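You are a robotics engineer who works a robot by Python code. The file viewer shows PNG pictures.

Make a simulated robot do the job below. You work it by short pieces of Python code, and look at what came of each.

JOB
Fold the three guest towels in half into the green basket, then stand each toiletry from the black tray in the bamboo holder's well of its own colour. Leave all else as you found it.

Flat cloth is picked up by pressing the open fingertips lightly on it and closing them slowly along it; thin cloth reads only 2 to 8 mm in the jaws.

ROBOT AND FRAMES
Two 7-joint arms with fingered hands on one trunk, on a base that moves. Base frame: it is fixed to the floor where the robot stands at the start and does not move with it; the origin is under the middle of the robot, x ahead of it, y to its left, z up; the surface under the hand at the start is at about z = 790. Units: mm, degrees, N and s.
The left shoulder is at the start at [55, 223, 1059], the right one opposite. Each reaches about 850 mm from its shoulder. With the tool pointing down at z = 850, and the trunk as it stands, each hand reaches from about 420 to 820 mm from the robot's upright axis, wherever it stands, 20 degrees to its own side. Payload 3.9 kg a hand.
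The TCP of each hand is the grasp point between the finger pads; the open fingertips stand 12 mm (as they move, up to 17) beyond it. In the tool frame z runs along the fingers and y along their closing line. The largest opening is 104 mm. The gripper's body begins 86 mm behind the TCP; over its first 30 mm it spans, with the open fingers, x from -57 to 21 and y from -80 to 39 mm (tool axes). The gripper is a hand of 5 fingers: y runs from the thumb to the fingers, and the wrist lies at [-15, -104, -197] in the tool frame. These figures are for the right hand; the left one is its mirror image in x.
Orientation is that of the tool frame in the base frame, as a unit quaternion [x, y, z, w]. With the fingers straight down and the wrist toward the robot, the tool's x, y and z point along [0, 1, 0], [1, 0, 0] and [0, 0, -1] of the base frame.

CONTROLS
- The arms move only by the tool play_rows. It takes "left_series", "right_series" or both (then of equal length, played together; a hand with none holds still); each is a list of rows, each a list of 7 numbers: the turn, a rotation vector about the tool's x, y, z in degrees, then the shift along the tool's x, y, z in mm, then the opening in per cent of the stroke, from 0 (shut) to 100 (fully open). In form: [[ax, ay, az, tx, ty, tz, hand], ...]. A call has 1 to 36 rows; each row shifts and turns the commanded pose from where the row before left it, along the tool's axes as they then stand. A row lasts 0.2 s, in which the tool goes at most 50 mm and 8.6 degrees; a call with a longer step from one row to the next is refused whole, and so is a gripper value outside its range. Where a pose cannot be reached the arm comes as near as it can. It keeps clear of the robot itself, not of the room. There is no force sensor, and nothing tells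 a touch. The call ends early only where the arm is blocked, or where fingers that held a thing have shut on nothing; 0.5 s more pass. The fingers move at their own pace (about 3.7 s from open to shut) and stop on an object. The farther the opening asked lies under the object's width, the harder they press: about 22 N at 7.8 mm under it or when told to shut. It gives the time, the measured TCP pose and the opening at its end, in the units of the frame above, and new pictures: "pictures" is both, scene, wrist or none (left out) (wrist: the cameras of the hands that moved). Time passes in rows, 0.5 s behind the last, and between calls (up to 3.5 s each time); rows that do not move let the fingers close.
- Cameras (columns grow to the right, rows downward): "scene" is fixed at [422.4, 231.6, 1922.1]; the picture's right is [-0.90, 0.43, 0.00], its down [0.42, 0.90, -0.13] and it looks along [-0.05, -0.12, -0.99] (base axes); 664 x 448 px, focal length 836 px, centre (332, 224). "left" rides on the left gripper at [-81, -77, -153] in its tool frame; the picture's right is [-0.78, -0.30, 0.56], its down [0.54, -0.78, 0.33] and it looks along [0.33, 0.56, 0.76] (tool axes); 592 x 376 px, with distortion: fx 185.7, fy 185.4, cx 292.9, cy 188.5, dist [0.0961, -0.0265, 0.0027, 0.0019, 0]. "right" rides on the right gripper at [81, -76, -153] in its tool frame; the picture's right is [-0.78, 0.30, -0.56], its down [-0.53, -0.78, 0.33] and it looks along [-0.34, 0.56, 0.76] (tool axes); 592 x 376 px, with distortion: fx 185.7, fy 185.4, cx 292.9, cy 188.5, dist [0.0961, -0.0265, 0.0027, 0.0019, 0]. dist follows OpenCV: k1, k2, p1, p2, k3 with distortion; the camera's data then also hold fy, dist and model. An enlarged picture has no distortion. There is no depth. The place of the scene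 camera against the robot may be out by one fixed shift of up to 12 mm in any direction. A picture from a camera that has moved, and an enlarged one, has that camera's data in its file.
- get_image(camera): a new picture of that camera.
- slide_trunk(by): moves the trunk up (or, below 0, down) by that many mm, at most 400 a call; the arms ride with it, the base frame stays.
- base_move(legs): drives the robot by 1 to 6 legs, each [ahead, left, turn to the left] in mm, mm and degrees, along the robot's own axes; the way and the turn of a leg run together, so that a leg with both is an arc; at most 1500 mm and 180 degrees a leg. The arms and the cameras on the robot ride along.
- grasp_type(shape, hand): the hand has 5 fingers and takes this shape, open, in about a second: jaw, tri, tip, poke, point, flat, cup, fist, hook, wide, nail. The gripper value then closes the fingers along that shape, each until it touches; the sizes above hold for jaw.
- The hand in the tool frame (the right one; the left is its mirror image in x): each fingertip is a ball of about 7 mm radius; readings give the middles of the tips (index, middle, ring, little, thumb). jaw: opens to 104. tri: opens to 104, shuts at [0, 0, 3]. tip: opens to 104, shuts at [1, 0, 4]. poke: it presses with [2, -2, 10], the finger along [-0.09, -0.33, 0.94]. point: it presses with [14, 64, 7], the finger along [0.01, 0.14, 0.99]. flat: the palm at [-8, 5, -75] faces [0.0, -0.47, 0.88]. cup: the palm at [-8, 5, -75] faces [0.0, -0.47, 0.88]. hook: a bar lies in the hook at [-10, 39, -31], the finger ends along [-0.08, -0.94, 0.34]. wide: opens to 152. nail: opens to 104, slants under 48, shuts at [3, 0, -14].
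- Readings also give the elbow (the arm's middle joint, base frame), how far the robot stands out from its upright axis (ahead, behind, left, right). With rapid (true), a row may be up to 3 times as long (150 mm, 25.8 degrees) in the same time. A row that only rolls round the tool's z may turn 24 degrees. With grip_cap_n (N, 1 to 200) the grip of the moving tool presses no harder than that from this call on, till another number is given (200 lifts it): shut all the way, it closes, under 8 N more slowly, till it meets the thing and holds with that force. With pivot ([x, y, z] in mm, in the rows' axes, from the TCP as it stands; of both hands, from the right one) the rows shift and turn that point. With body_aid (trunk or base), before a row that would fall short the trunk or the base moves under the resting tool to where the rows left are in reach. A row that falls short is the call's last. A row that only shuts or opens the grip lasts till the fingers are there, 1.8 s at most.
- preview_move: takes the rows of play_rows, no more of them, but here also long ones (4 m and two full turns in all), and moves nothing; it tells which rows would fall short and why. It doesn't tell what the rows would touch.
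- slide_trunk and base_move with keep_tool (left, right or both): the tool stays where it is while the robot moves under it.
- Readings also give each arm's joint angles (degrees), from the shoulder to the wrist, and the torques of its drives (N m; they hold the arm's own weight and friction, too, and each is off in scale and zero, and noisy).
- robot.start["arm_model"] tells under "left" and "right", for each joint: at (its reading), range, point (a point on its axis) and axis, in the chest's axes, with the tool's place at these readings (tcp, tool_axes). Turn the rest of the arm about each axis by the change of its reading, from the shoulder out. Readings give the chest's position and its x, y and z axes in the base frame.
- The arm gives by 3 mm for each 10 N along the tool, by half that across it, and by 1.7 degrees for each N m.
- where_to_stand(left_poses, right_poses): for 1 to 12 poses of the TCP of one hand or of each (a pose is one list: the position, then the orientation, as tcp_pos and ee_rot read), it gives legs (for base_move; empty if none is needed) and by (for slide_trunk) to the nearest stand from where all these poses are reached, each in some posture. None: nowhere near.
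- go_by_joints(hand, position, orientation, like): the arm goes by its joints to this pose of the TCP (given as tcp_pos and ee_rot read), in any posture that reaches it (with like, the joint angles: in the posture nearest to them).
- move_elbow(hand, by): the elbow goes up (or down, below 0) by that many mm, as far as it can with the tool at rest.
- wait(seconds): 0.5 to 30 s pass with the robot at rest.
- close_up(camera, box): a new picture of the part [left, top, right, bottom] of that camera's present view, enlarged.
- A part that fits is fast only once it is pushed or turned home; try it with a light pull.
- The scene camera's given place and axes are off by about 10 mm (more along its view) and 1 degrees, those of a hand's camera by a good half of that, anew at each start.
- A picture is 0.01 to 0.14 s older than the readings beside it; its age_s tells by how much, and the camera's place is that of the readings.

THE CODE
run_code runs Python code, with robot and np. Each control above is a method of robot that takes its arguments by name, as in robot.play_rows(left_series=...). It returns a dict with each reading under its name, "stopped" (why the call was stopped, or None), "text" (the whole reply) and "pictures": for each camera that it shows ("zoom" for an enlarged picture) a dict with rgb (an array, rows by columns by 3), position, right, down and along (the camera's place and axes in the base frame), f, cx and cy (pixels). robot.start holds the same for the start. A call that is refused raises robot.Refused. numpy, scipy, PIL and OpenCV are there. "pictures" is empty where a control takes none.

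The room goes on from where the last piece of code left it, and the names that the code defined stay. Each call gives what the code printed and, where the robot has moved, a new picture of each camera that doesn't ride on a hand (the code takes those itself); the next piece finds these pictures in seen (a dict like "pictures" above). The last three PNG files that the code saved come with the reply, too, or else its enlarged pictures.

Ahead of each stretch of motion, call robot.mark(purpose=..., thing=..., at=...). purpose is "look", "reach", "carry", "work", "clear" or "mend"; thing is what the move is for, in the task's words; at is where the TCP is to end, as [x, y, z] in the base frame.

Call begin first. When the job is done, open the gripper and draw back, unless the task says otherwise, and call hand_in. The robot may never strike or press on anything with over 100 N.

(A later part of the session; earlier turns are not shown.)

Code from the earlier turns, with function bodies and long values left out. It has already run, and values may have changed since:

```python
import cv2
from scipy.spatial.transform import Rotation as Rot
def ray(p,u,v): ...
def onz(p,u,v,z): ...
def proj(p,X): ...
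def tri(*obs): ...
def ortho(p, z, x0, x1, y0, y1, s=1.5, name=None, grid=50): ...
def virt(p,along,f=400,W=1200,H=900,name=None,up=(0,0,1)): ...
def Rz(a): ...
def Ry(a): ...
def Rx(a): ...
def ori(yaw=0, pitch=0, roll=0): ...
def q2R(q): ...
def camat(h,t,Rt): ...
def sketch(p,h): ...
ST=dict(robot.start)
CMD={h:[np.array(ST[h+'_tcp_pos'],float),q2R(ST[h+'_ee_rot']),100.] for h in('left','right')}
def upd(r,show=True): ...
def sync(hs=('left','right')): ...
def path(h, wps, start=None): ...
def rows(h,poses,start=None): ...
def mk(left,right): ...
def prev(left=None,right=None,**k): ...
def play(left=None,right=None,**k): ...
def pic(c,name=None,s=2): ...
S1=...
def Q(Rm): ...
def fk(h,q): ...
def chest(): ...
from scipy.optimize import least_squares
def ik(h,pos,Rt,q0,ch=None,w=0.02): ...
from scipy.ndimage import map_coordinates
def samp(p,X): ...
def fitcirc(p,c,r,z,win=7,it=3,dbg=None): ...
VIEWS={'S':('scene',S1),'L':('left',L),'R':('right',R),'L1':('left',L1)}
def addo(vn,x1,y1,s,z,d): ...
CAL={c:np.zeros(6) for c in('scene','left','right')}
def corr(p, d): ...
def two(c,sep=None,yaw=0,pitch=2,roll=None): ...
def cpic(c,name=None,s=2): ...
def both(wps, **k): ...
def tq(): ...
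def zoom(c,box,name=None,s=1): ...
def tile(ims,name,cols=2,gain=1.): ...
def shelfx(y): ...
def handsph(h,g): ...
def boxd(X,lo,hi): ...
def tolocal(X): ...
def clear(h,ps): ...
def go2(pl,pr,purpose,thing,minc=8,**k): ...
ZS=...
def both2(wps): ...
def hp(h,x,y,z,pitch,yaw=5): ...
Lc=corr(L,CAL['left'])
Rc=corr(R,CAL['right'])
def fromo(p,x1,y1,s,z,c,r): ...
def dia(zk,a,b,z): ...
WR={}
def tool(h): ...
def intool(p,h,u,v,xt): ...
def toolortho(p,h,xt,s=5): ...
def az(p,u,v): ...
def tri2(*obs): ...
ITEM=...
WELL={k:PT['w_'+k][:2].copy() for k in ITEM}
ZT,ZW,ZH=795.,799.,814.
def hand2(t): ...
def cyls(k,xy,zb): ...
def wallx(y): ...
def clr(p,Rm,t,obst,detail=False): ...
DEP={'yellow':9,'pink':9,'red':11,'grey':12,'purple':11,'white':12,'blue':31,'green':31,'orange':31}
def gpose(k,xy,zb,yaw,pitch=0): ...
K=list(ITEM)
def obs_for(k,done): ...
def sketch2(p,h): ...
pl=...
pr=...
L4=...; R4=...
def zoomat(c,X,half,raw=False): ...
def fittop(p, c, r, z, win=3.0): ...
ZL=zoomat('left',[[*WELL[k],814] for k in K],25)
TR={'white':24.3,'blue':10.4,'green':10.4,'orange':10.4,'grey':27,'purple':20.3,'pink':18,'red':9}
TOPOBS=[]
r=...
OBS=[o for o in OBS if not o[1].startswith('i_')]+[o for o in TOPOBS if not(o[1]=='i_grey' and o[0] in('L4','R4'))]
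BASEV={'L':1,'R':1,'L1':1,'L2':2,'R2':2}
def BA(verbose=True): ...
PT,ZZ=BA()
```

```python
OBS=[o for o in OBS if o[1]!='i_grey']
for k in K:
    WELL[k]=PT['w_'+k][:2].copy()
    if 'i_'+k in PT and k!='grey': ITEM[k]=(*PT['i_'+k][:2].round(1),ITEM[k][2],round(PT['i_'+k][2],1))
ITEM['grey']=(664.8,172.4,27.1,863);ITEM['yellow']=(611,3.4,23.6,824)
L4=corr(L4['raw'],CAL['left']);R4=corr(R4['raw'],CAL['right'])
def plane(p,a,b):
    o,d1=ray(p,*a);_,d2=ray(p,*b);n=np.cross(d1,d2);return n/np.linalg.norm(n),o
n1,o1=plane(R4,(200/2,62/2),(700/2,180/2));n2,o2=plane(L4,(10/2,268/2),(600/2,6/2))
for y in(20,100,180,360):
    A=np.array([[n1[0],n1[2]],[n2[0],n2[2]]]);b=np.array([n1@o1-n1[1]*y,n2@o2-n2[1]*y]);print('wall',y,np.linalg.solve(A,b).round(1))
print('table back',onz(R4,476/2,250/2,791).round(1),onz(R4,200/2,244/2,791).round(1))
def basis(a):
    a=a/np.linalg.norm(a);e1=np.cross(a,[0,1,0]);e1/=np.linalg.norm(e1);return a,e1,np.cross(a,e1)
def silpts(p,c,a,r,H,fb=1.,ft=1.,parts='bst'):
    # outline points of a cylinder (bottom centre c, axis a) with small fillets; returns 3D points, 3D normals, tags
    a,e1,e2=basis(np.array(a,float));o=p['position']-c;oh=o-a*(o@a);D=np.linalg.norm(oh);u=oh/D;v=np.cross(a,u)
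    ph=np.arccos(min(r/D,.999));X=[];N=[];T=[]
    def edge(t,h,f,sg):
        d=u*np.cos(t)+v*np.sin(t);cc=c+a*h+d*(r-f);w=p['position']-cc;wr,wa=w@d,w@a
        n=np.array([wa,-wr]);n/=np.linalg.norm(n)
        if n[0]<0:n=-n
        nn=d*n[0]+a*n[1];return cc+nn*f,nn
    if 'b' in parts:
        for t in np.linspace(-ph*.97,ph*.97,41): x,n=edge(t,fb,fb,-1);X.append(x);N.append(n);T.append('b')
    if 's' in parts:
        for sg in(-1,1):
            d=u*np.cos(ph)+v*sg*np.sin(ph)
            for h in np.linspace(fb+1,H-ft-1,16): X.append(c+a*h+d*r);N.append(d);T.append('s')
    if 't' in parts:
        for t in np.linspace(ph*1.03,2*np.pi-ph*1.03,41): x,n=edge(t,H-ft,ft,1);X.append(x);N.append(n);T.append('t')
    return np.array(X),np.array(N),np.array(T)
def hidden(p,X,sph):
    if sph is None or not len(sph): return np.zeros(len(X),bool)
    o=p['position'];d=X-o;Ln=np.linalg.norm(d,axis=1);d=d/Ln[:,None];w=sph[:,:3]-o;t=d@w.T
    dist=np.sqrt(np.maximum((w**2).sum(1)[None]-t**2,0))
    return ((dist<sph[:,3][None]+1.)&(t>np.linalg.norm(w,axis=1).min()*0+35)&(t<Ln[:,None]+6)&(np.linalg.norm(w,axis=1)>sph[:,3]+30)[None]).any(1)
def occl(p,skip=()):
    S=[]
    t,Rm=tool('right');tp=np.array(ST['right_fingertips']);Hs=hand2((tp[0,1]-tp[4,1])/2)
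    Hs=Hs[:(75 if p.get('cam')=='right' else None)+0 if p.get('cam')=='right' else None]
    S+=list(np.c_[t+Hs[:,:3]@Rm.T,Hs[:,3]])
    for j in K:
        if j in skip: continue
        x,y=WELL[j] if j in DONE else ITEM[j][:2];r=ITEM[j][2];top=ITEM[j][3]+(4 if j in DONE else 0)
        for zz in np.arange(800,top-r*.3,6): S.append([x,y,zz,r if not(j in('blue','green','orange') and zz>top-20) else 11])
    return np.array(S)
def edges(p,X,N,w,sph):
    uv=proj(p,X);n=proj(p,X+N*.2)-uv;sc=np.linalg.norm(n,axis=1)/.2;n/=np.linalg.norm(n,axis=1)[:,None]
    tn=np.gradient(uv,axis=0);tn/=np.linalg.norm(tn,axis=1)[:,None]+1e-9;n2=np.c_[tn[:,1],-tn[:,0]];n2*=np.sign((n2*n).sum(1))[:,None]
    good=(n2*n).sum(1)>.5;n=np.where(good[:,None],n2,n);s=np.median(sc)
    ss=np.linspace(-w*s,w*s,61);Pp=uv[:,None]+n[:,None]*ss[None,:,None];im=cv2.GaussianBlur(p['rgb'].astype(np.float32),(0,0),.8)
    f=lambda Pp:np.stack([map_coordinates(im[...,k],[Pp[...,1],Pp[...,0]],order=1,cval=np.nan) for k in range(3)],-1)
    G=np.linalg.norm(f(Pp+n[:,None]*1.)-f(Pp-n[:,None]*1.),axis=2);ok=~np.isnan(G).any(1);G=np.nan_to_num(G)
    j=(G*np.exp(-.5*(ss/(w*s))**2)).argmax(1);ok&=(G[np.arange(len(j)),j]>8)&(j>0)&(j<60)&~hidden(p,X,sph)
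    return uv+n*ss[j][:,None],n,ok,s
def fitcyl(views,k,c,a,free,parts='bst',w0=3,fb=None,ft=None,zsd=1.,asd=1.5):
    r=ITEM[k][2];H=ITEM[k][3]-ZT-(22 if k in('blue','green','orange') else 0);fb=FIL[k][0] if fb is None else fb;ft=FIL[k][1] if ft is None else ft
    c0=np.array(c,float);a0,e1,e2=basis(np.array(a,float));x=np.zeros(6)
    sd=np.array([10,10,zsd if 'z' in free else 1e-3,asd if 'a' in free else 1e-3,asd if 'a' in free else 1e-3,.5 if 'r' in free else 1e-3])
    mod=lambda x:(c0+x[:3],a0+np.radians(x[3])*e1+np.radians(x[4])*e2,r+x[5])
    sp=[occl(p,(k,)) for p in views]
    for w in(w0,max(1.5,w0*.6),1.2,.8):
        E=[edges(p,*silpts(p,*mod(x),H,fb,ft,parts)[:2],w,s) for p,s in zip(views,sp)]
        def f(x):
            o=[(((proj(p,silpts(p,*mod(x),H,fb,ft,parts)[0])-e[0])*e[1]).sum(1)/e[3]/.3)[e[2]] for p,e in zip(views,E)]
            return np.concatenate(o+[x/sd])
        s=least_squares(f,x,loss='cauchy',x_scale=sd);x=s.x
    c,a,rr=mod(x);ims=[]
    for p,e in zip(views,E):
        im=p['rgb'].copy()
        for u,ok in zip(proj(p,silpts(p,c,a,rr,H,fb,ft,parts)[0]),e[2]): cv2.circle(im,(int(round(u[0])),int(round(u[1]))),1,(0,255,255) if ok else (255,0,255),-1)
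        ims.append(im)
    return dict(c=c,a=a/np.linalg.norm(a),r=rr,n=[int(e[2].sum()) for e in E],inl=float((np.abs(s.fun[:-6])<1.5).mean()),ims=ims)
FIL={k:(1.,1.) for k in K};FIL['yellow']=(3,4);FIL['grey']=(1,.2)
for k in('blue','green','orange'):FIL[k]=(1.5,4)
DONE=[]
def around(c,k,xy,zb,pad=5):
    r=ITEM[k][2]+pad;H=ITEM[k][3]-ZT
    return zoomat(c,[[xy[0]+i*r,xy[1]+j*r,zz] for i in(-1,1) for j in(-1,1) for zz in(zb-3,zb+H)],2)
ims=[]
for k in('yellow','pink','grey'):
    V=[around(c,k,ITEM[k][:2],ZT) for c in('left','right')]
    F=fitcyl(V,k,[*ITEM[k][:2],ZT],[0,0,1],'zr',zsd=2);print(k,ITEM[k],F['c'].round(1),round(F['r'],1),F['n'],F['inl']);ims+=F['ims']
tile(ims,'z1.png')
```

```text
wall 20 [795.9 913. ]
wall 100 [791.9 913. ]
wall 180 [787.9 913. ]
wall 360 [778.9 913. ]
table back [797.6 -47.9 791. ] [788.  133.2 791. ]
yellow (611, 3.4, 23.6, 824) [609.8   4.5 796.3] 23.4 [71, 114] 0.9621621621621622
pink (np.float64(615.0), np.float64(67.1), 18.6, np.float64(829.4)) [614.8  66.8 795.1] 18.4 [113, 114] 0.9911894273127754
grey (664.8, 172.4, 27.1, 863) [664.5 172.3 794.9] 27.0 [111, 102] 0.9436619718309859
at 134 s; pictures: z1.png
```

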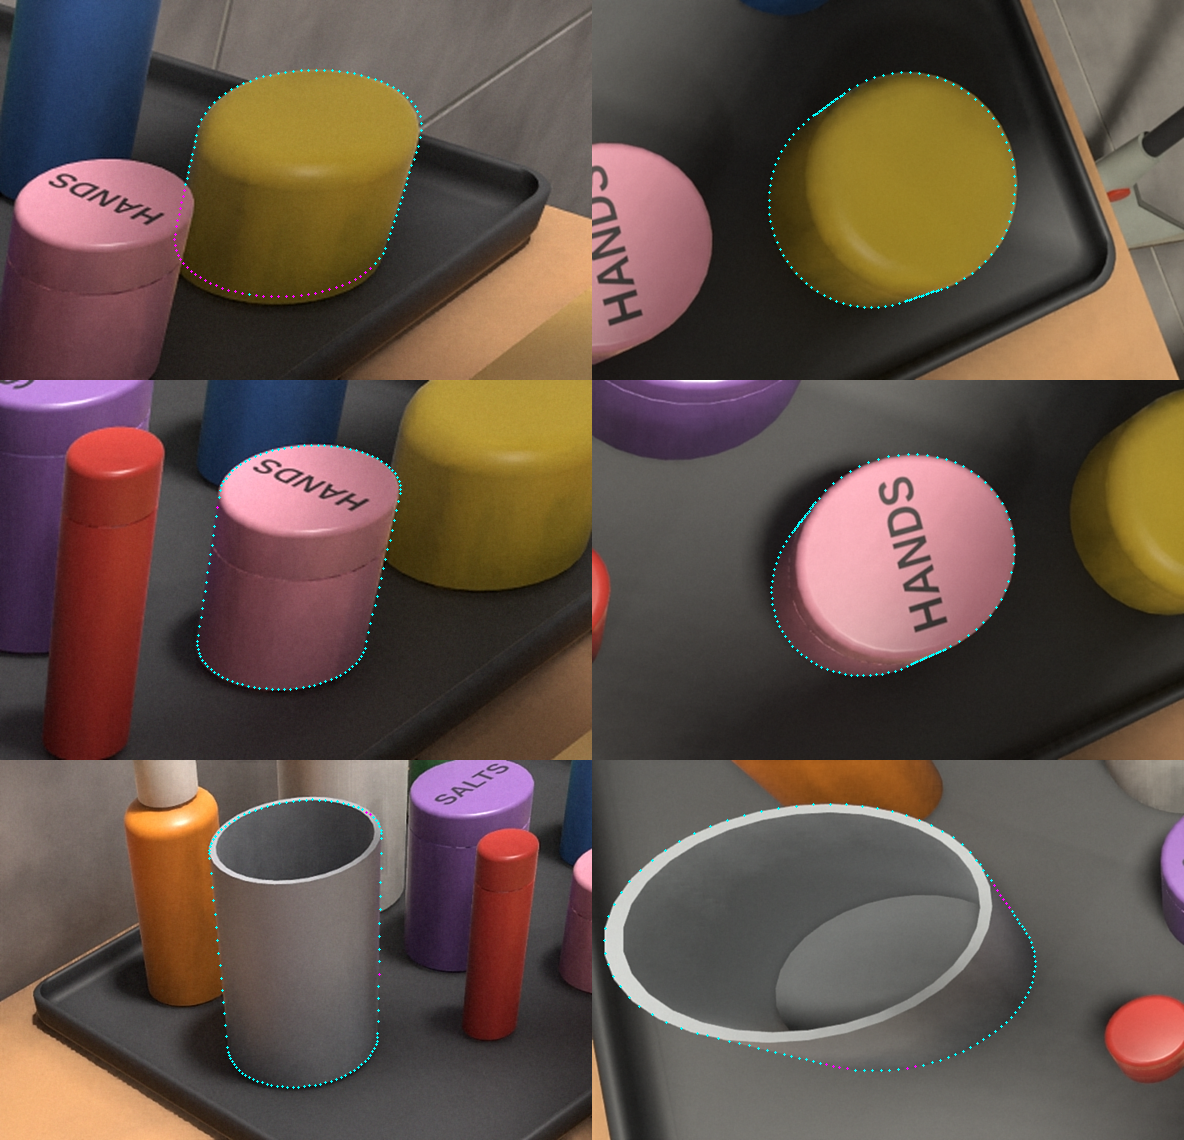

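```python
def wallx(y): return 796.9-.05*y
ITEM['yellow']=(610.2,4,23.5,825.5);FIL['yellow']=(1.5,4)
ims=[]
for k in K:
    V=[around(c,k,ITEM[k][:2],ZT) for c in('left','right')]
    F=fitcyl(V,k,[*ITEM[k][:2],ZT],[0,0,1],'zr',zsd=2,w0=2,parts='bs' if k in('blue','green','orange') else 'bst');print(k,np.round(ITEM[k],1),F['c'].round(1),round(F['r'],2),F['n'],round(F['inl'],2))
    if k in('yellow','blue','red'): ims+=F['ims']
    ITEM[k]=(*((F['c'][:2]+ITEM[k][:2])/2).round(1).tolist(),round(ITEM[k][2]-.1,1) if k!='yellow' else 23.5,float(ITEM[k][3]))
tile(ims,'z1.png')
for k,dn in(('yellow',[]),('pink',['yellow']),('purple',['yellow','pink']),('red',['yellow','pink','purple'])):
    print(k,' | '.join(f"{yw}:"+','.join(f'{j[:3]}{v:.0f}' for j,v in clr(*gpose(k,ITEM[k][:2],ZT,yw),ITEM[k][2]+7+4,obs_for(k,dn),True).items() if v<12) for yw in range(-70,1,5)))
```

```text
yellow [610.2   4.   23.5 825.5] [610.    4.  794.8] 23.25 [99, 114] 0.96
pink [615.   67.1  18.6 829.4] [614.8  66.8 795.1] 18.45 [112, 114] 0.99
red [622.6 121.2   9.6 855.4] [622.  121.  795.1] 9.47 [114, 114] 1.0
grey [664.8 172.4  27.1 863. ] [664.5 172.3 794.9] 27.03 [110, 103] 0.94
purple [668.7  89.8  21.  848.2] [668.3  89.6 795.3] 20.87 [79, 114] 0.94
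blue [672.9   7.   16.6 878.2] [672.8   6.9 794. ] 16.39 [42, 72] 0.89
orange [727.2 175.4  16.6 878.2] [727.3 175.4 794.7] 16.54 [47, 46] 1.0
white [731.5  92.8  24.6 870.8] [731.2  92.8 795.7] 24.38 [67, 106] 0.93
green [746.1  20.7  16.6 878.2] [749.9  17.9 786.2] 16.84 [8, 72] 0.99
yellow -70:pin3 | -65:pin6 | -60:pin9 | -55:pin12 | -50: | -45:blu10 | -40:blu6 | -35:blu2 | -30:blu-2 | -25:blu-5 | -20:blu-8 | -15:blu-9 | -10:blu-9 | -5:blu-9 | 0:blu-9
pink -70:red5 | -65:red8 | -60:red12 | -55:blu12 | -50:blu9 | -45:blu7 | -40:blu6 | -35:pur11,blu6 | -30:pur7,blu7 | -25:pur4,blu6 | -20:pur0,blu5 | -15:pur-3,blu5 | -10:pur-7,blu6 | -5:pur-8,blu4 | 0:pur-8,blu3
purple -70:gre9,blu11 | -65:gre11,blu9 | -60:red11,blu8 | -55:red8,blu9,whi11 | -50:red5,blu8,whi7 | -45:red3,blu6,whi3 | -40:red1,blu5,whi-1 | -35:red-0,blu5,whi-5 | -30:red-1,blu6,whi-8 | -25:red-0,blu9,whi-9 | -20:red1,blu12,whi-9 | -15:red3,whi-9 | -10:red5,whi-9 | -5:red8,whi-9 | 0:red11,whi-9
red -70: | -65: | -60: | -55: | -50: | -45: | -40: | -35: | -30: | -25: | -20: | -15: | -10: | -5:gre10 | 0:gre7
at 134 s; pictures: z1.png
```

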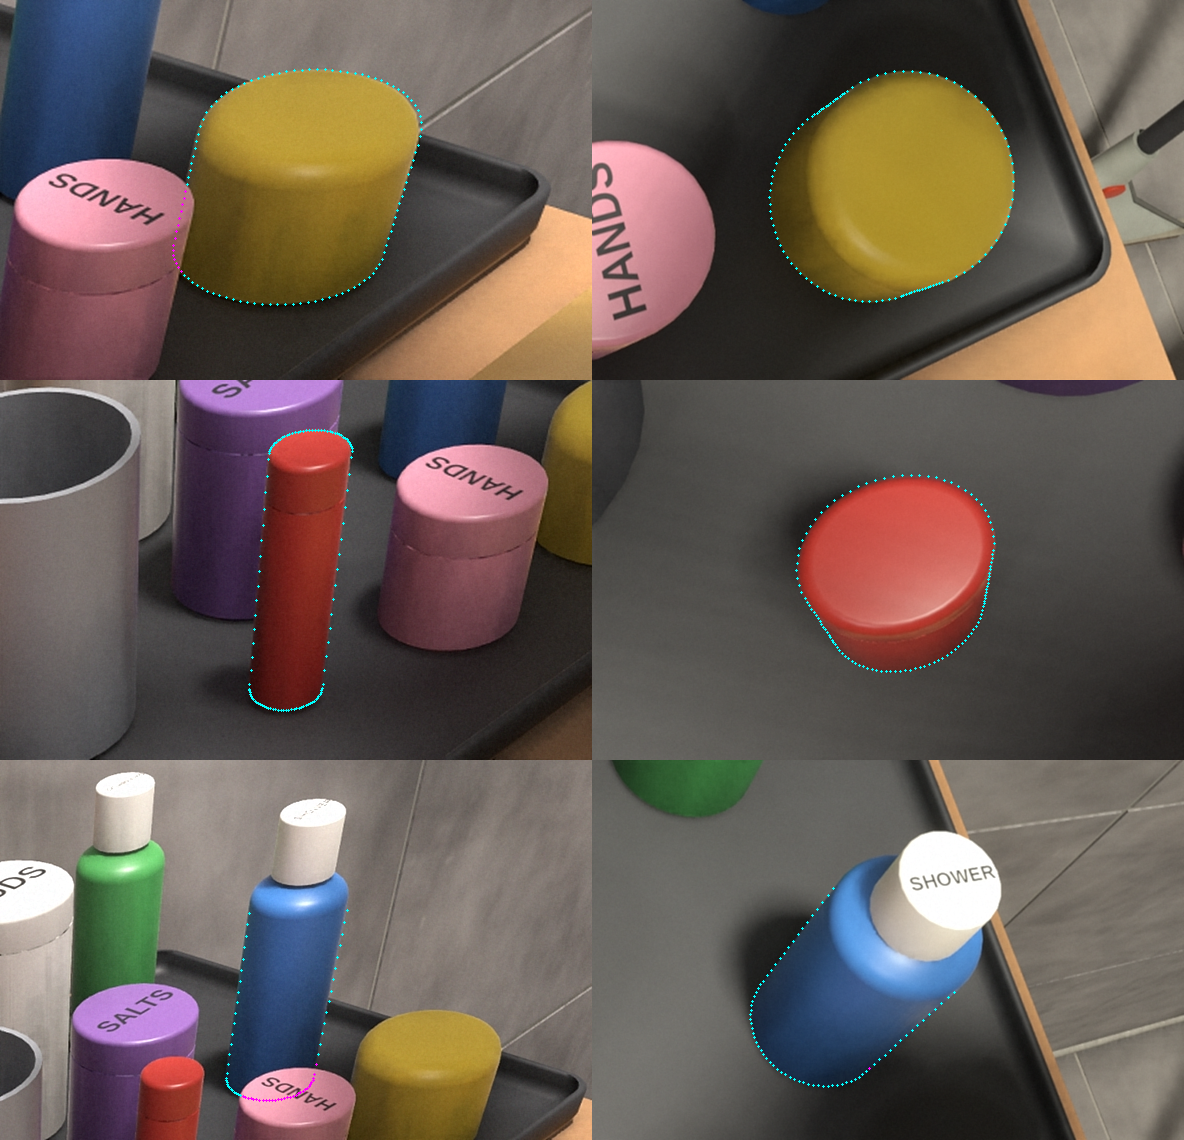

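```python
ITEM['green']=(746.1,20.7,16.5,878.2);DEP['yellow']=10
def err(): return np.array(ST['right_tcp_pos'])-CMD['right'][0]
def chk(ps,k):
    ob=obs_for(k,DONE);best={}
    for i,(p,Rm,g) in enumerate(ps):
        d=clr(p,Rm,max(7+52*g/100,ITEM[k][2]+6),ob,True)
        for j,v in d.items():
            if j not in best or v<best[j][0]: best[j]=(round(float(v),1),i)
    return {j:v for j,v in best.items() if v[0]<15}
def go1(ps,purpose,k,minc=2,name=None,**kw):
    c=chk(ps,k);print('clear',c)
    r=robot.preview_move(**mk(None,ps))
    if 'every row is in reach' not in r['text']: print(r['text']);return None
    if any(v[0]<minc for v in c.values()): print('TOO CLOSE');return None
    robot.mark(purpose=purpose,thing=name or k+' toiletry',at=[round(float(v)) for v in ps[-1][0]])
    r=robot.play_rows(**mk(None,ps),**kw);CMD['right']=[ps[-1][0].copy(),ps[-1][1].copy(),ps[-1][2]];upd(r,False)
    print('t',r['clock'],r['stopped'],'tcp',r['right_tcp_pos'],'err',err().round(1),Rot.from_matrix(q2R(r['right_ee_rot'])@CMD['right'][1].T).as_rotvec(degrees=True).round(1),'gap',r['right_finger_gap'],'J',r['right_joint angles'],'tq',r['right_joint torques'])
    if r['stopped']: print(r['text'])
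    return r
def look(k,c0,a0=(0,0,1),free='za',name='z1.png',w0=3,zsd=2):
    V=[around(c,k,c0[:2],c0[2],9) for c in('left','right')]
    F=fitcyl(V,k,c0,a0,free,w0=w0,zsd=zsd,parts='bs' if k in('blue','green','orange') else 'bst');t,Rm=tool('right')
    F['V']=V;F['ct']=Rm.T@(F['c']-t);F['at']=Rm.T@F['a']
    mid=F['ct']+F['at']*(3.5-F['ct'][2])/F['at'][2]
    print(k,'bottom',F['c'].round(1),'tilt',np.degrees(F['a'][:2]).round(1),'in tool',F['ct'].round(1),'at tips',mid[:2].round(1),F['n'],round(F['inl'],2))
    if name: tile(F['ims'],name)
    return F
k='yellow';p,Rm=gpose(k,ITEM[k][:2],ZT,-50)
if go1(path('right',[(p+[0,0,45],Rm,55,4),(p,Rm,55,5)]),'reach',k):
    F=look(k,[*ITEM[k][:2],ZT],free='z');print(ST['right_fingertips'])
```

```text
clear {'pink': (14.7, 8), 'blue': (12.9, 8)}
t 136.3 None tcp [612.6, 6.6, 817.3] err [ 0.3  1.4 -1.7] [ 0.  -0.1  0.4] gap 57.1 J [78.1, 38.4, -91.5, 72.7, -136.1, 78.1, -82.9] tq [16.58, 2.5, 6.19, 1.15, -0.76, 0.18, -0.05]
yellow bottom [610.2   4.1 795.3] tilt [ 0. -0.] in tool [-3.5  0.3 22. ] at tips [-3.4  0.3] [80, 85] 0.96
[[5.7, 35.7, 3.7], [-11.4, 36.4, 3.7], [-27.9, 36.4, -0.8], [-43.1, 37.8, -12.4], [0.2, -37.1, 2.5]]
at 136 s; pictures: scene, z1.png
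```

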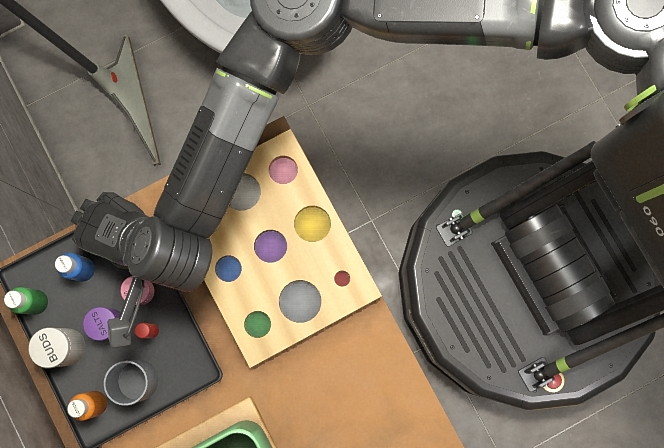

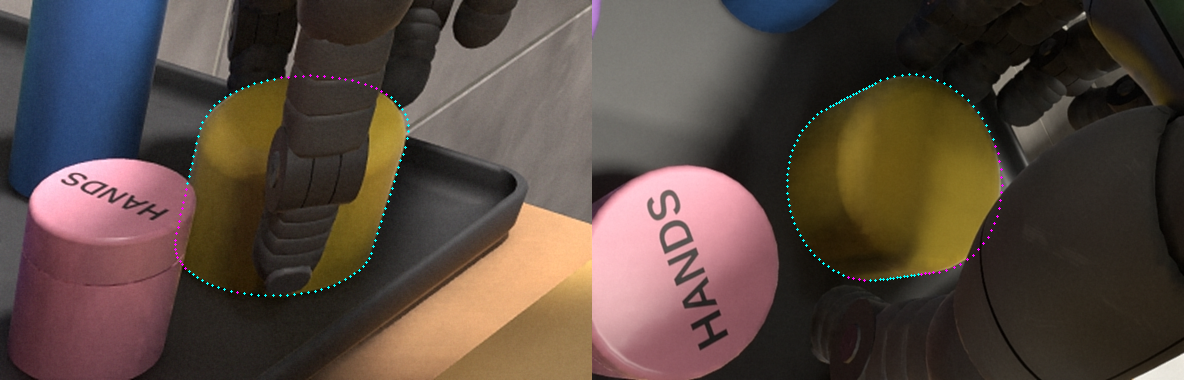

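```python
def grip(k,g,dz=0,cap=10):
    p,Rm,g0=CMD['right'];p=p+[0,0,dz]
    ps=([(p,Rm,g0)] if dz else [])+[(p,Rm,g)]*2
    return go1(ps,'reach',k,minc=-99,grip_cap_n=cap)
grip(k,36,1.5);print(ST['right_fingertips'])
F=look(k,[*ITEM[k][:2],ZT])
```

```text
clear {'blue': (13.2, 1)}
t 138.2 None tcp [612.5, 6.6, 819.3] err [ 0.2  1.4 -1.2] [ 0.  -0.1  0.4] gap 37.6 J [78.3, 38.5, -91.4, 72.9, -136.0, 78.3, -83.0] tq [16.29, 1.79, 5.84, 0.51, -0.6, 0.1, 0.02]
[[6.1, 26.0, 3.1], [-11.6, 26.2, 4.3], [-27.7, 20.6, 0.6], [-43.6, 23.2, -12.2], [0.2, -29.6, 2.9]]
yellow bottom [608.8   5.4 795.1] tilt [ 0.3 -1. ] in tool [-3.6 -1.5 24.2] at tips [-3.8 -1.1] [84, 65] 0.95
at 138 s; pictures: scene, z1.png
```

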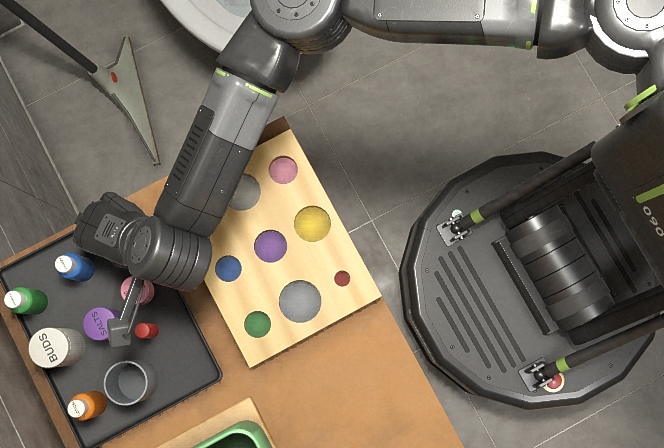

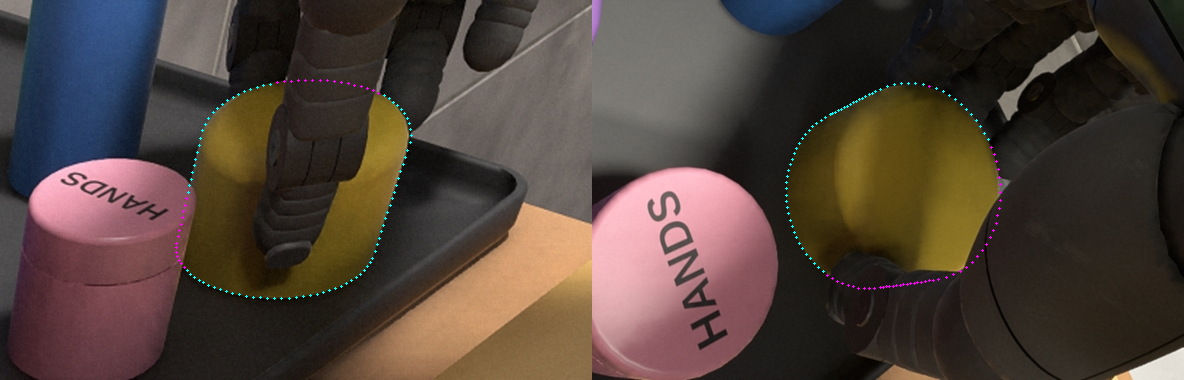

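```python
def carry(k,F,yaw,zc,pitch=0,hover=4,nl=3,nm=8,nd=3,via=None):
    p0,R0_,g=CMD['right'];Rm=ori(yaw,pitch);e=err()
    tgt=np.array([*WELL[k],ZH+hover])-Rm@F['ct']-e
    up=zc-F['c'][2];d=(tgt-p0)*[1,1,0];d/=np.linalg.norm(d)
    W=[(p0+[0,0,up*.85],R0_,g,nl)]
    if via is not None: W+=via
    W+=[(np.r_[tgt[:2]-d[:2]*6,tgt[2]+zc-ZH-hover],Rm,g,nm),(tgt,Rm,g,nd)]
    ps=path('right',W)
    # the load's own clearance
    m=99
    for p,Rr,_ in ps:
        b=p+Rr@F['ct']
        for j,cs in obs_for(k,DONE).items():
            for x,y,r,zt in cs: m=min(m,max(np.hypot(b[0]-x,b[1]-y)-r-ITEM[k][2],b[2]-zt))
    print('load clearance',round(m,1))
    return ps if m>4 else None
def align(k,F0,name='z1.png'):
    t,Rm=tool('right');F=look(k,t+Rm@F0['ct'],Rm@F0['at'],name=None)
    out=[]
    for p,im in zip(F['V'],F['ims']):
        # the well's visible rim in this same view
        th=np.linspace(0,2*np.pi,120,endpoint=False);U=np.c_[np.cos(th),np.sin(th),0*th];c=np.r_[WELL[k],ZH];R_=WR[k]
        hull=cv2.convexHull(proj(p,silpts(p,F['c'],F['a'],F['r'],ITEM[k][3]-ZT,1,1)[0]).astype(np.float32));sp=occl(p,(k,))
        for w in(2,1.2,.8):
            X=c+U*R_;e,n,ok,s=edges(p,X,U,w,sp)
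            ok&=np.array([cv2.pointPolygonTest(hull,tuple(map(float,u)),True)<-(w*s+2) for u in proj(p,X)])
            sol=least_squares(lambda x:np.r_[(((proj(p,np.r_[x,ZH]+U*R_)-e)*n).sum(1)/s/.3)[ok],(x-WELL[k])/2],c[:2],loss='cauchy');c=np.r_[sol.x,ZH]
        for u,o_ in zip(proj(p,c+U*R_),ok):
            if o_: cv2.circle(im,(int(round(u[0])),int(round(u[1]))),1,(255,0,0),-1)
        G=fitcyl([p],k,F['c'],F['a'],'',parts='bs' if k in('blue','green','orange') else 'bst',w0=1.5)
        d=c[:2]-G['c'][:2];out.append(d);print(' ',p['cam'],'well',(c[:2]-WELL[k]).round(1),int(ok.sum()),'item',(G['c']-F['c'])[:2].round(1),'move',d.round(1))
    F['d']=out;tile(F['ims'],name);print('  global move',(WELL[k]-F['c'][:2]).round(1),'height',round(F['c'][2]-ZH,1))
    return F
ps=carry(k,F,-10,845)
if ps and go1(ps,'carry',k): F=align(k,F)
```

```text
load clearance 19.9
clear {}
t 141.6 None tcp [371.5, 85.7, 842.6] err [-0.5 -0.2 -0.8] [ 0.2 -0.   0.3] gap 37.8 J [73.6, 64.4, -97.2, 136.3, -151.4, 80.2, -85.2] tq [9.31, 3.42, 5.83, 2.28, -0.71, 0.05, -0.02]
yellow bottom [369.3  81.6 817.1] tilt [-1.6  0.2] in tool [-4.4 -1.5 25.5] at tips [-4.4 -2.1] [96, 66] 0.95
  left well [ 0.3 -0.6] 62 item [ 0.2 -0.2] move [1.  1.9]
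  right well [ 0.1 -0.5] 49 item [-0.2  0.1] move [1.1 1.8]
  global move [0.8 2.3] height 3.1
at 142 s; pictures: scene, z1.png
```

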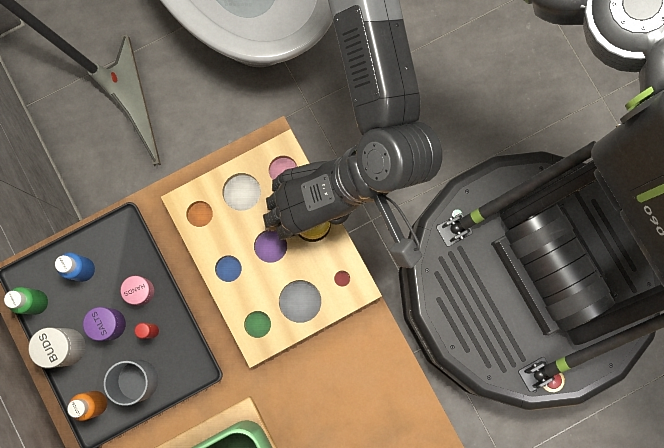

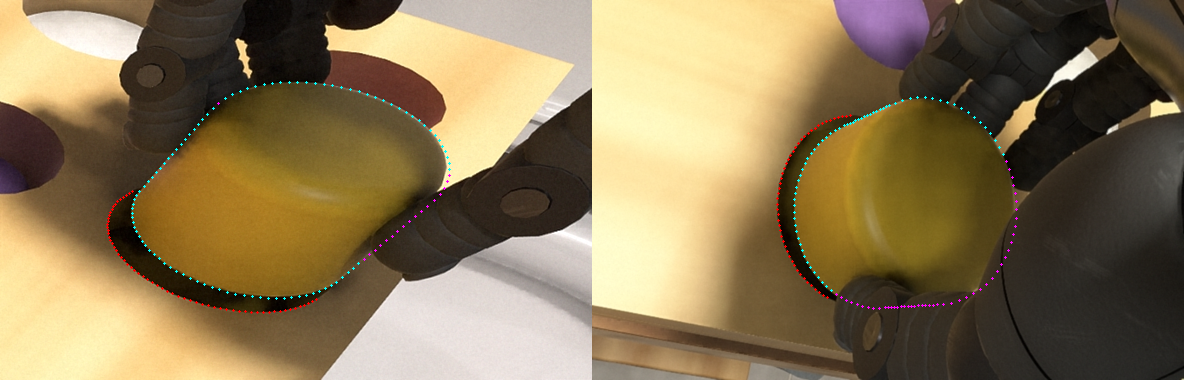

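```python
def insert(k,F,d,zb=800.3):
    t,Rm=tool('right');goal=t[:2]+d;p,Rc_,g=CMD['right'];h=F['c'][2]-ZH
    p1=p+[d[0],d[1],-(h-1.5)]
    if not go1(path('right',[(p1,Rc_,g,2)]),'carry',k,minc=-2): return
    res=goal-np.array(ST['right_tcp_pos'][:2]);print('residual',res.round(1))
    dz=(t[2]-(F['c'][2]-zb))-ST['right_tcp_pos'][2];p2=p1+[res[0],res[1],0]
    W=([(p2,Rc_,g,1)] if np.linalg.norm(res)>.4 else [])+[(p2+[0,0,-4],Rc_,g,2),(p2+[0,0,dz],Rc_,g,3)]
    go1(path('right',W),'carry',k,minc=-2)
    t,Rm=tool('right');print('expected bottom',(t+Rm@F['ct']).round(1))
    return look(k,t+Rm@F['ct'],Rm@F['at'],w0=3) if False else seat(k,t+Rm@F['ct'],Rm@F['at'])
def seat(k,c0,a0=(0,0,1),name='z1.png'):
    V=[around(c,k,c0[:2],c0[2],12) for c in('left','right')]
    F=fitcyl(V,k,c0,a0,'za',parts='st' if k not in('blue','green','orange') else 's',w0=3,zsd=3)
    print(k,'bottom',F['c'].round(1),'off',(F['c'][:2]-WELL[k]).round(1),'tilt',np.degrees(F['a'][:2]).round(1),F['n'],round(F['inl'],2));tile(F['ims'],name);return F
G=insert(k,F,np.mean(F['d'],0),800.8)
```

```text
clear {}
t 142.3 None tcp [372.8, 87.4, 841.0] err [-0.2 -0.4 -0.8] [ 0.2 -0.   0.2] gap 37.1 J [73.5, 63.9, -97.2, 135.9, -151.6, 80.2, -85.0] tq [8.4, 2.64, 5.62, 2.66, -0.84, 0.08, 0.06]
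residual [-0.3  0.1]
clear {}
t 143.7 None tcp [372.4, 87.8, 826.5] err [-0.4 -0.1 -0.6] [ 0.3 -0.   0.2] gap 37.1 J [73.2, 63.1, -100.0, 134.6, -154.1, 78.8, -83.3] tq [8.4, 2.93, 5.0, 2.7, -0.66, 0.21, 0.02]
expected bottom [370.1  83.8 801. ]
yellow bottom [370.9  82.6 800.1] off [ 0.8 -1.4] tilt [-3.   2.9] [48, 34] 1.0
at 144 s; pictures: scene, z1.png
```

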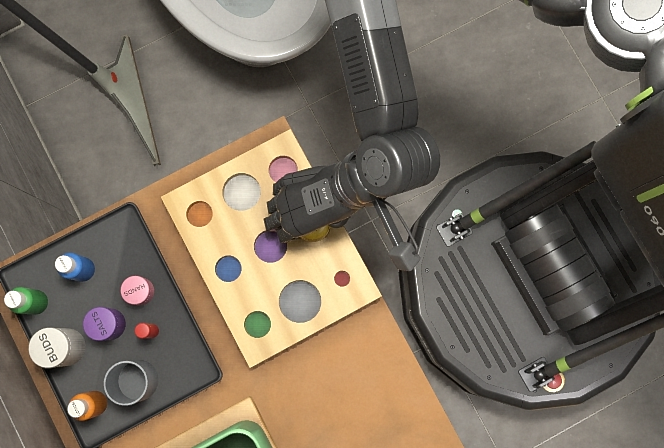

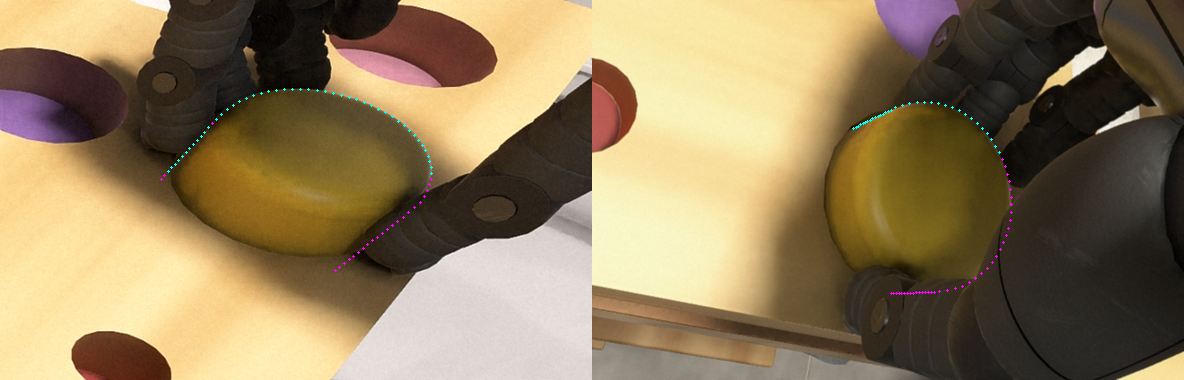

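```python
def opn(k,m=9): return (2*ITEM[k][2]+m)/1.04
def release(k,m=8):
    p,Rm,g=CMD['right'];r=go1([(p,Rm,opn(k,m))],'clear',k,minc=-5);DONE.append(k);return r
def reach(k,yaw,zc,pitch=0,m=9,nl=3,nm=8,nd=5,up=None,via=None,run=True,minc=2):
    p0,R0_,g0=CMD['right'];p,Rm=gpose(k,ITEM[k][:2],ZT,yaw,pitch);p=p-err()*.5;g=opn(k,m)
    d=(p-p0)*[1,1,0];d/=np.linalg.norm(d)
    W=[(np.r_[p0[:2],up or zc-8],R0_,g0,nl)]+(via or [])+[(np.r_[p[:2]-d[:2]*1,zc],Rm,g,nm),(p,Rm,g,nd)]
    ps=path('right',W);ob={k:cyls(k,ITEM[k][:2],ZT)}
    own=min(clr(q,Rr,7+52*gg/100,ob,True)[k] for q,Rr,gg in ps);print('own',round(own,1))
    if own<1.5 or not run: print(chk(ps,k));return None
    if go1(ps,'reach',k,minc=minc): return look(k,[*ITEM[k][:2],ZT],free='z',zsd=.5)
release('yellow');k='pink'
F=reach(k,-55,880)
G=fitcyl([around('left','yellow',WELL['yellow'],799)],'yellow',[*WELL['yellow'],799],[0,0,1],'z',parts='t',zsd=3);print(G['c'])
```

```text
clear {}
t 145.0 None tcp [372.2, 87.8, 826.5] err [-0.6 -0.1 -0.6] [ 0.2 -0.   0.2] gap 56.5 J [73.2, 63.1, -100.0, 134.7, -154.0, 78.9, -83.3] tq [9.13, 2.72, 5.5, 2.45, -0.68, 0.14, -0.02]
own 3.5
clear {'yellow': (9.4, 0), 'red': (14.6, 15), 'blue': (11.2, 15)}
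t 148.8 None tcp [616.9, 69.3, 822.2] err [-0.6  1.2 -2. ] [0.2 0.2 0.4] gap 46.8 J [78.5, 28.9, -90.7, 67.8, -135.6, 85.3, -76.5] tq [17.69, 1.66, 5.46, 0.52, -0.64, 0.24, 0.0]
pink bottom [614.7  67.6 796. ] tilt [0. 0.] in tool [-2.8  0.3 26.2] at tips [-2.8  0.2] [90, 65] 0.98
[369.62159287  77.03505825 794.70414025]
at 149 s; pictures: scene, z1.png
```

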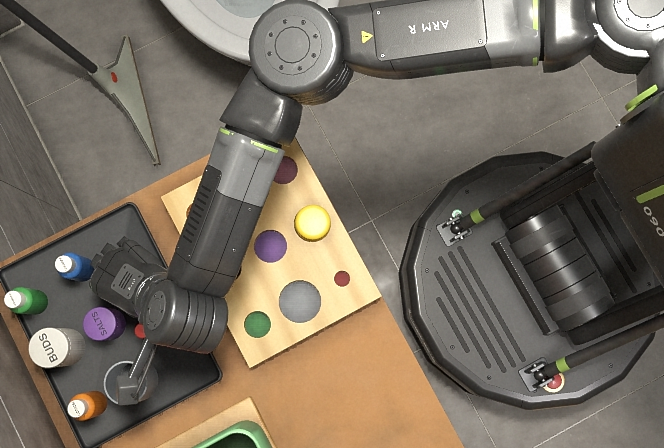

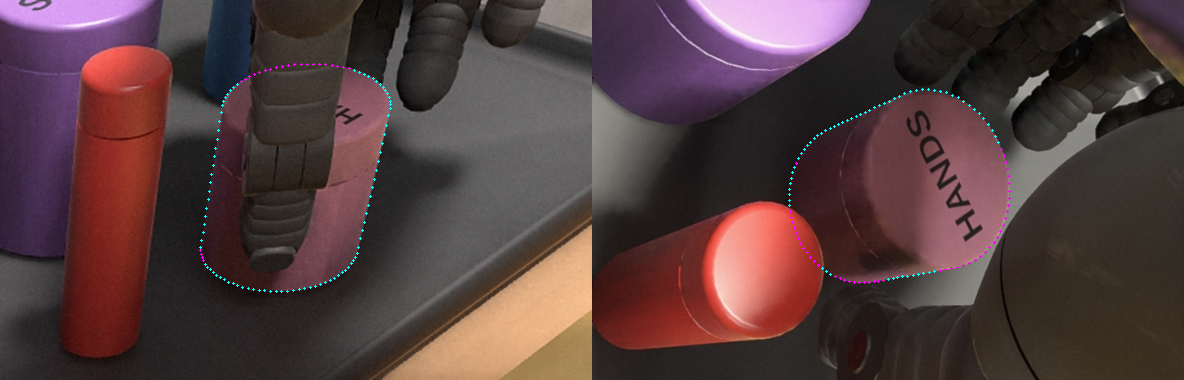

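```python
def gripw(k,dz=0,cap=10):
    grip(k,max(0,(2*ITEM[k][2]-10.5)/1.04),dz,cap);print(ST['right_fingertips'])
    return look(k,[*ITEM[k][:2],ZT],zsd=.5,name='z0.png')
F=gripw(k)
ps=carry(k,F,-10,848)
if ps and go1(ps,'carry',k): F=align(k,F)
```

```text
clear {'red': (14.8, 0), 'blue': (13.3, 1)}
t 150.5 None tcp [617.1, 69.2, 822.7] err [-0.4  1.1 -1.5] [ 0.1 -0.1  0.4] gap 29.2 J [78.5, 28.9, -90.7, 67.9, -135.6, 85.3, -76.5] tq [16.99, 1.16, 6.04, 0.77, -0.63, 0.2, -0.02]
[[6.3, 21.7, 3.8], [-11.1, 22.6, 3.8], [-28.5, 15.6, -0.1], [-41.2, 17.7, -11.4], [0.3, -22.9, 2.6]]
pink bottom [614.5  68.  796.3] tilt [ 0.1 -0.5] in tool [-2.9 -0.5 26.4] at tips [-2.9 -0.3] [94, 55] 0.99
load clearance 18.9
clear {}
t 153.8 None tcp [375.8, 3.4, 843.9] err [-0.2  0.2 -2. ] [0.2 0.1 0.3] gap 27.5 J [73.5, 80.0, -96.7, 133.5, -149.1, 65.1, -96.3] tq [7.32, 4.2, 6.17, 2.35, -0.66, 0.08, 0.02]
pink bottom [ 3.755e+02 -1.000e-01  8.159e+02] tilt [-0.5  1.2] in tool [-3.6  0.4 28. ] at tips [-3.  0.] [95, 67] 0.98
  left well [ 0.7 -0.8] 64 item [ 0.1 -0.1] move [-0.4  0.9]
  right well [ 0.4 -0.6] 47 item [-0.2  0.1] move [-0.2  0.9]
  global move [-0.9  1.6] height 1.9
at 154 s; pictures: scene, z0.png, z1.png
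```

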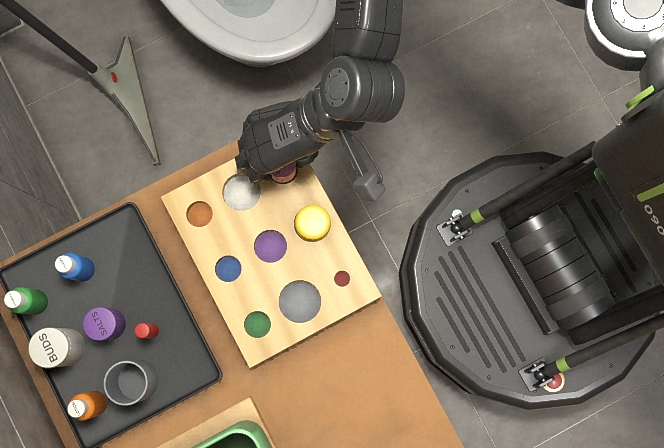

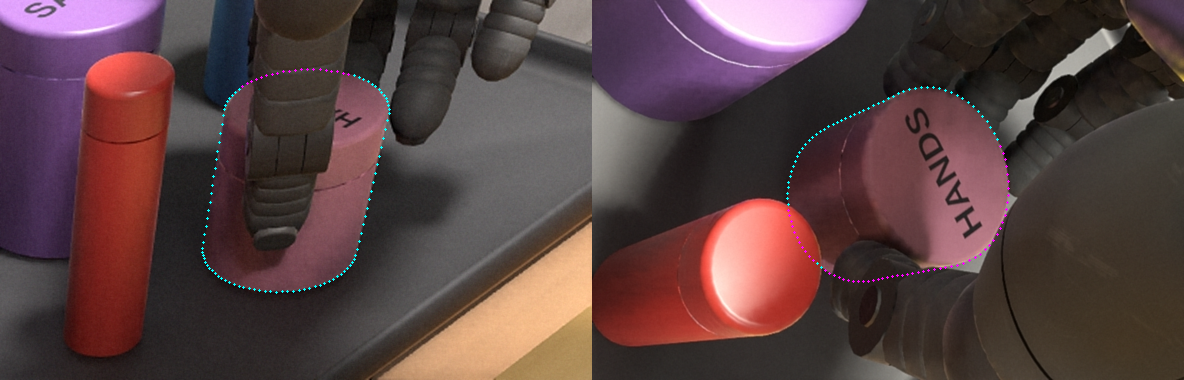

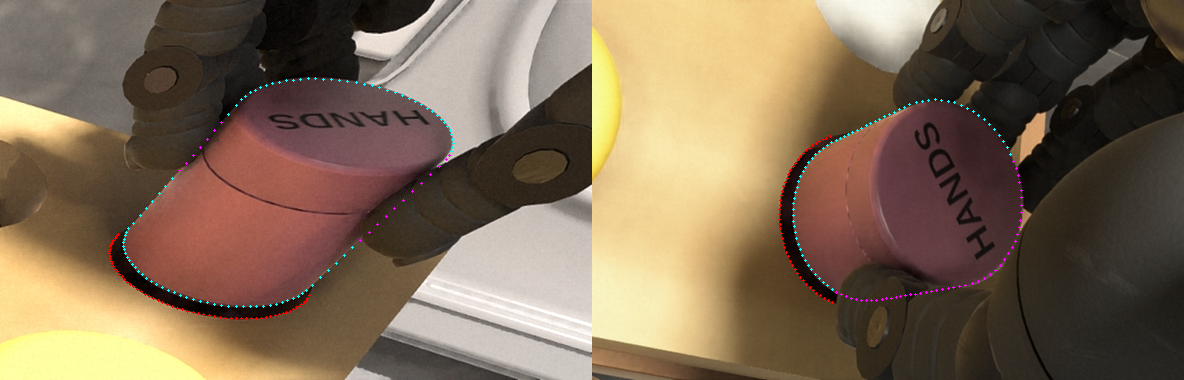

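```python
np.set_printoptions(suppress=True)
G=insert(k,F,np.mean(F['d'],0),799.8)
```

```text
clear {}
t 154.8 None tcp [375.8, 4.0, 844.2] err [ 0.1 -0.1 -1.3] [0.2 0.1 0.3] gap 26.5 J [73.5, 79.9, -96.7, 133.6, -149.1, 65.3, -96.2] tq [6.31, 3.25, 5.49, 2.22, -0.72, -0.05, 0.03]
residual [-0.3  0.3]
clear {}
t 156.4 None tcp [375.0, 3.8, 827.5] err [-0.4 -0.7 -1.7] [0.2 0.1 0.3] gap 28.7 J [71.3, 78.9, -97.7, 132.2, -152.3, 63.9, -94.3] tq [7.16, 3.87, 5.63, 2.09, -0.68, -0.01, 0.0]
expected bottom [374.7   0.3 799.5]
pink bottom [374.6   1.  799.7] off [-0.  -0.6] tilt [-0.2 -0.2] [48, 35] 0.96
at 156 s; pictures: scene, z1.png
```

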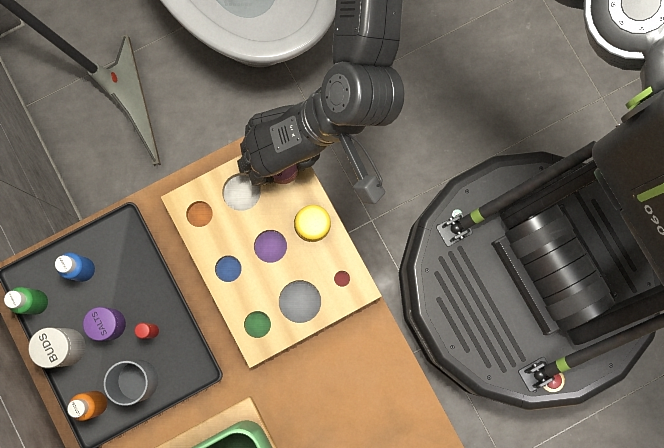

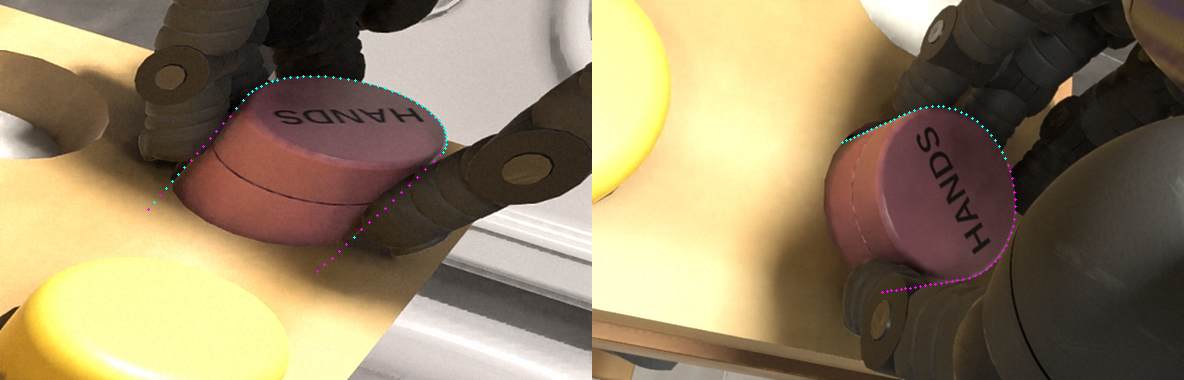

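```python
release('pink');k='purple'
F=reach(k,-60,895,nm=9,nd=6,up=875)
```

```text
clear {}
t 157.8 None tcp [375.1, 4.0, 828.0] err [-0.3 -0.5 -1.2] [0.2 0.1 0.3] gap 43.7 J [71.3, 78.9, -97.6, 132.2, -152.2, 63.9, -94.3] tq [6.77, 4.16, 5.8, 2.28, -0.68, 0.01, -0.01]
own 3.7
clear {'pink': (8.6, 0), 'red': (10.9, 17), 'grey': (12.5, 17), 'blue': (8.4, 17), 'white': (14.3, 17)}
LONG right 50.92578001478875 8.299039780521264
LONG right 50.92578001478875 8.299039780521264
Traceback (most recent call last):
  File "code61", line 3, in <module>
    F=reach(k,-60,895,nm=9,nd=6,up=875)
  File "code58", line 12, in reach
    if go1(ps,'reach',k,minc=minc): return look(k,[*ITEM[k][:2],ZT],free='z',zsd=.5)
       ~~~^^^^^^^^^^^^^^^^^^^^^^^^
  File "code54", line 17, in go1
    r=robot.play_rows(**mk(None,ps),**kw);CMD['right']=[ps[-1][0].copy(),ps[-1][1].copy(),ps[-1][2]];upd(r,False)
Refused: row 8 steps farther than a row can; nothing moved
at 158 s; pictures: scene
```

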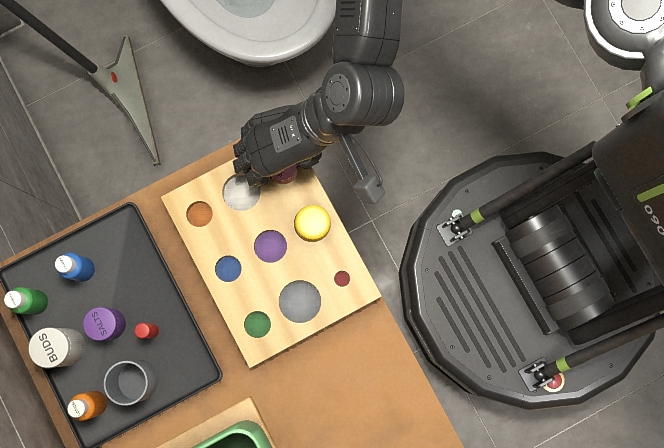

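```python
F=reach(k,-60,895,nm=11,nd=6,up=875)
```

```text
own 3.7
clear {'pink': (8.6, 0), 'red': (10.9, 19), 'grey': (12.5, 19), 'blue': (8.4, 19), 'white': (14.3, 19)}
t 162.9 None tcp [670.3, 92.2, 839.3] err [-0.8  1.5 -2. ] [-0.1  0.2  0.4] gap 49.4 J [80.9, 14.1, -89.3, 41.2, -133.3, 82.3, -83.5] tq [18.3, 1.09, 3.49, 0.44, -0.76, 0.12, 0.01]
purple bottom [668.6  90.1 796. ] tilt [0. 0.] in tool [-2.3  1.  43.3] at tips [-2.5  0.9] [57, 77] 1.0
at 163 s; pictures: scene, z1.png
```

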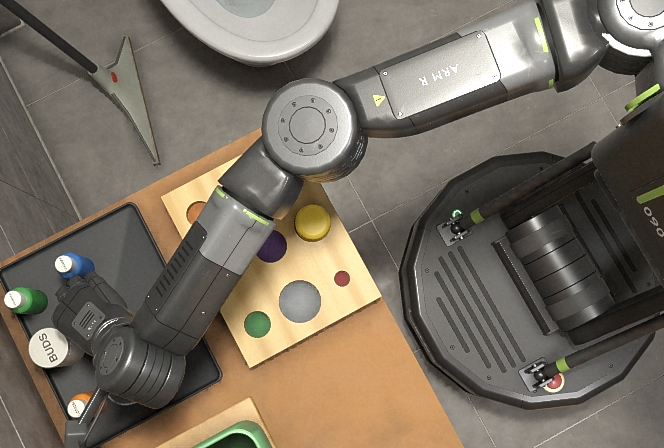

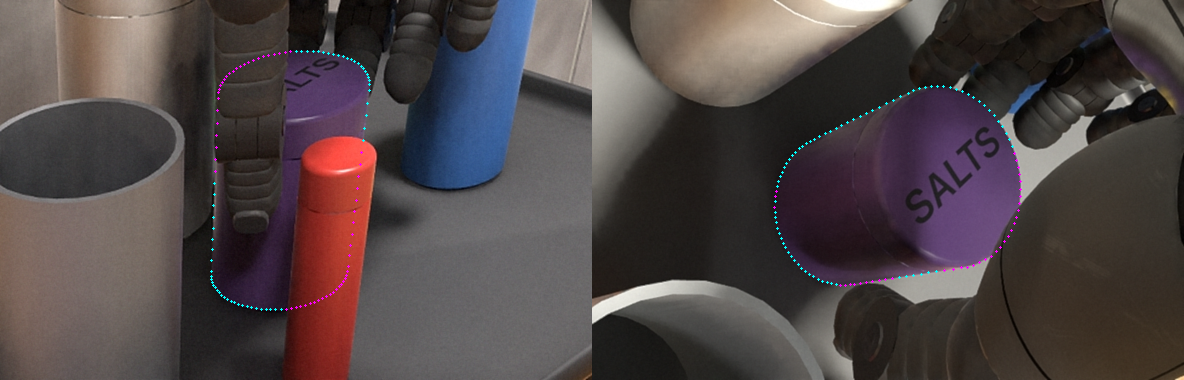

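```python
F=gripw(k)
ps=carry(k,F,-20,872,hover=5.5,nl=4,nm=9,nd=4)
if ps and go1(ps,'carry',k): F=align(k,F)
```

```text
clear {'red': (12.2, 1), 'grey': (14.6, 1), 'blue': (10.5, 0), 'white': (13.5, 1)}
t 164.3 None tcp [670.2, 92.5, 839.1] err [-0.9  1.8 -2.2] [-0.1  0.2  0.4] gap 34.7 J [80.9, 14.1, -89.3, 41.2, -133.3, 82.3, -83.5] tq [19.54, 1.01, 4.09, 0.49, -0.67, 0.12, -0.1]
[[5.6, 24.7, 4.4], [-11.5, 25.2, 4.1], [-27.3, 19.3, 0.1], [-43.5, 23.1, -11.8], [0.0, -25.8, 2.7]]
purple bottom [668.1  91.7 796.1] tilt [-0.1 -0.3] in tool [-2.  -0.4 43. ] at tips [-2.3 -0.3] [56, 70] 0.96
load clearance 12.0
clear {'white': (14.4, 0)}
t 168.1 None tcp [434.4, 87.5, 863.5] err [-0.3 -0.  -1.2] [0.3 0.2 0.3] gap 32.8 J [79.2, 56.8, -94.3, 124.9, -142.2, 84.7, -82.6] tq [11.05, 2.28, 6.3, 1.36, -0.83, 0.1, 0.08]
purple bottom [432.8  85.5 820.4] tilt [0.1 1.5] in tool [-2.5 -0.6 43.1] at tips [-1.4 -1. ] [100, 73] 0.99
  left well [ 0.8 -0.4] 68 item [0.3 0. ] move [0.5 1.6]
  right well [0.3 0.1] 59 item [-0.2 -0.1] move [0.5 2.1]
  global move [-0.  2.] height 6.4
at 168 s; pictures: scene, z0.png, z1.png
```

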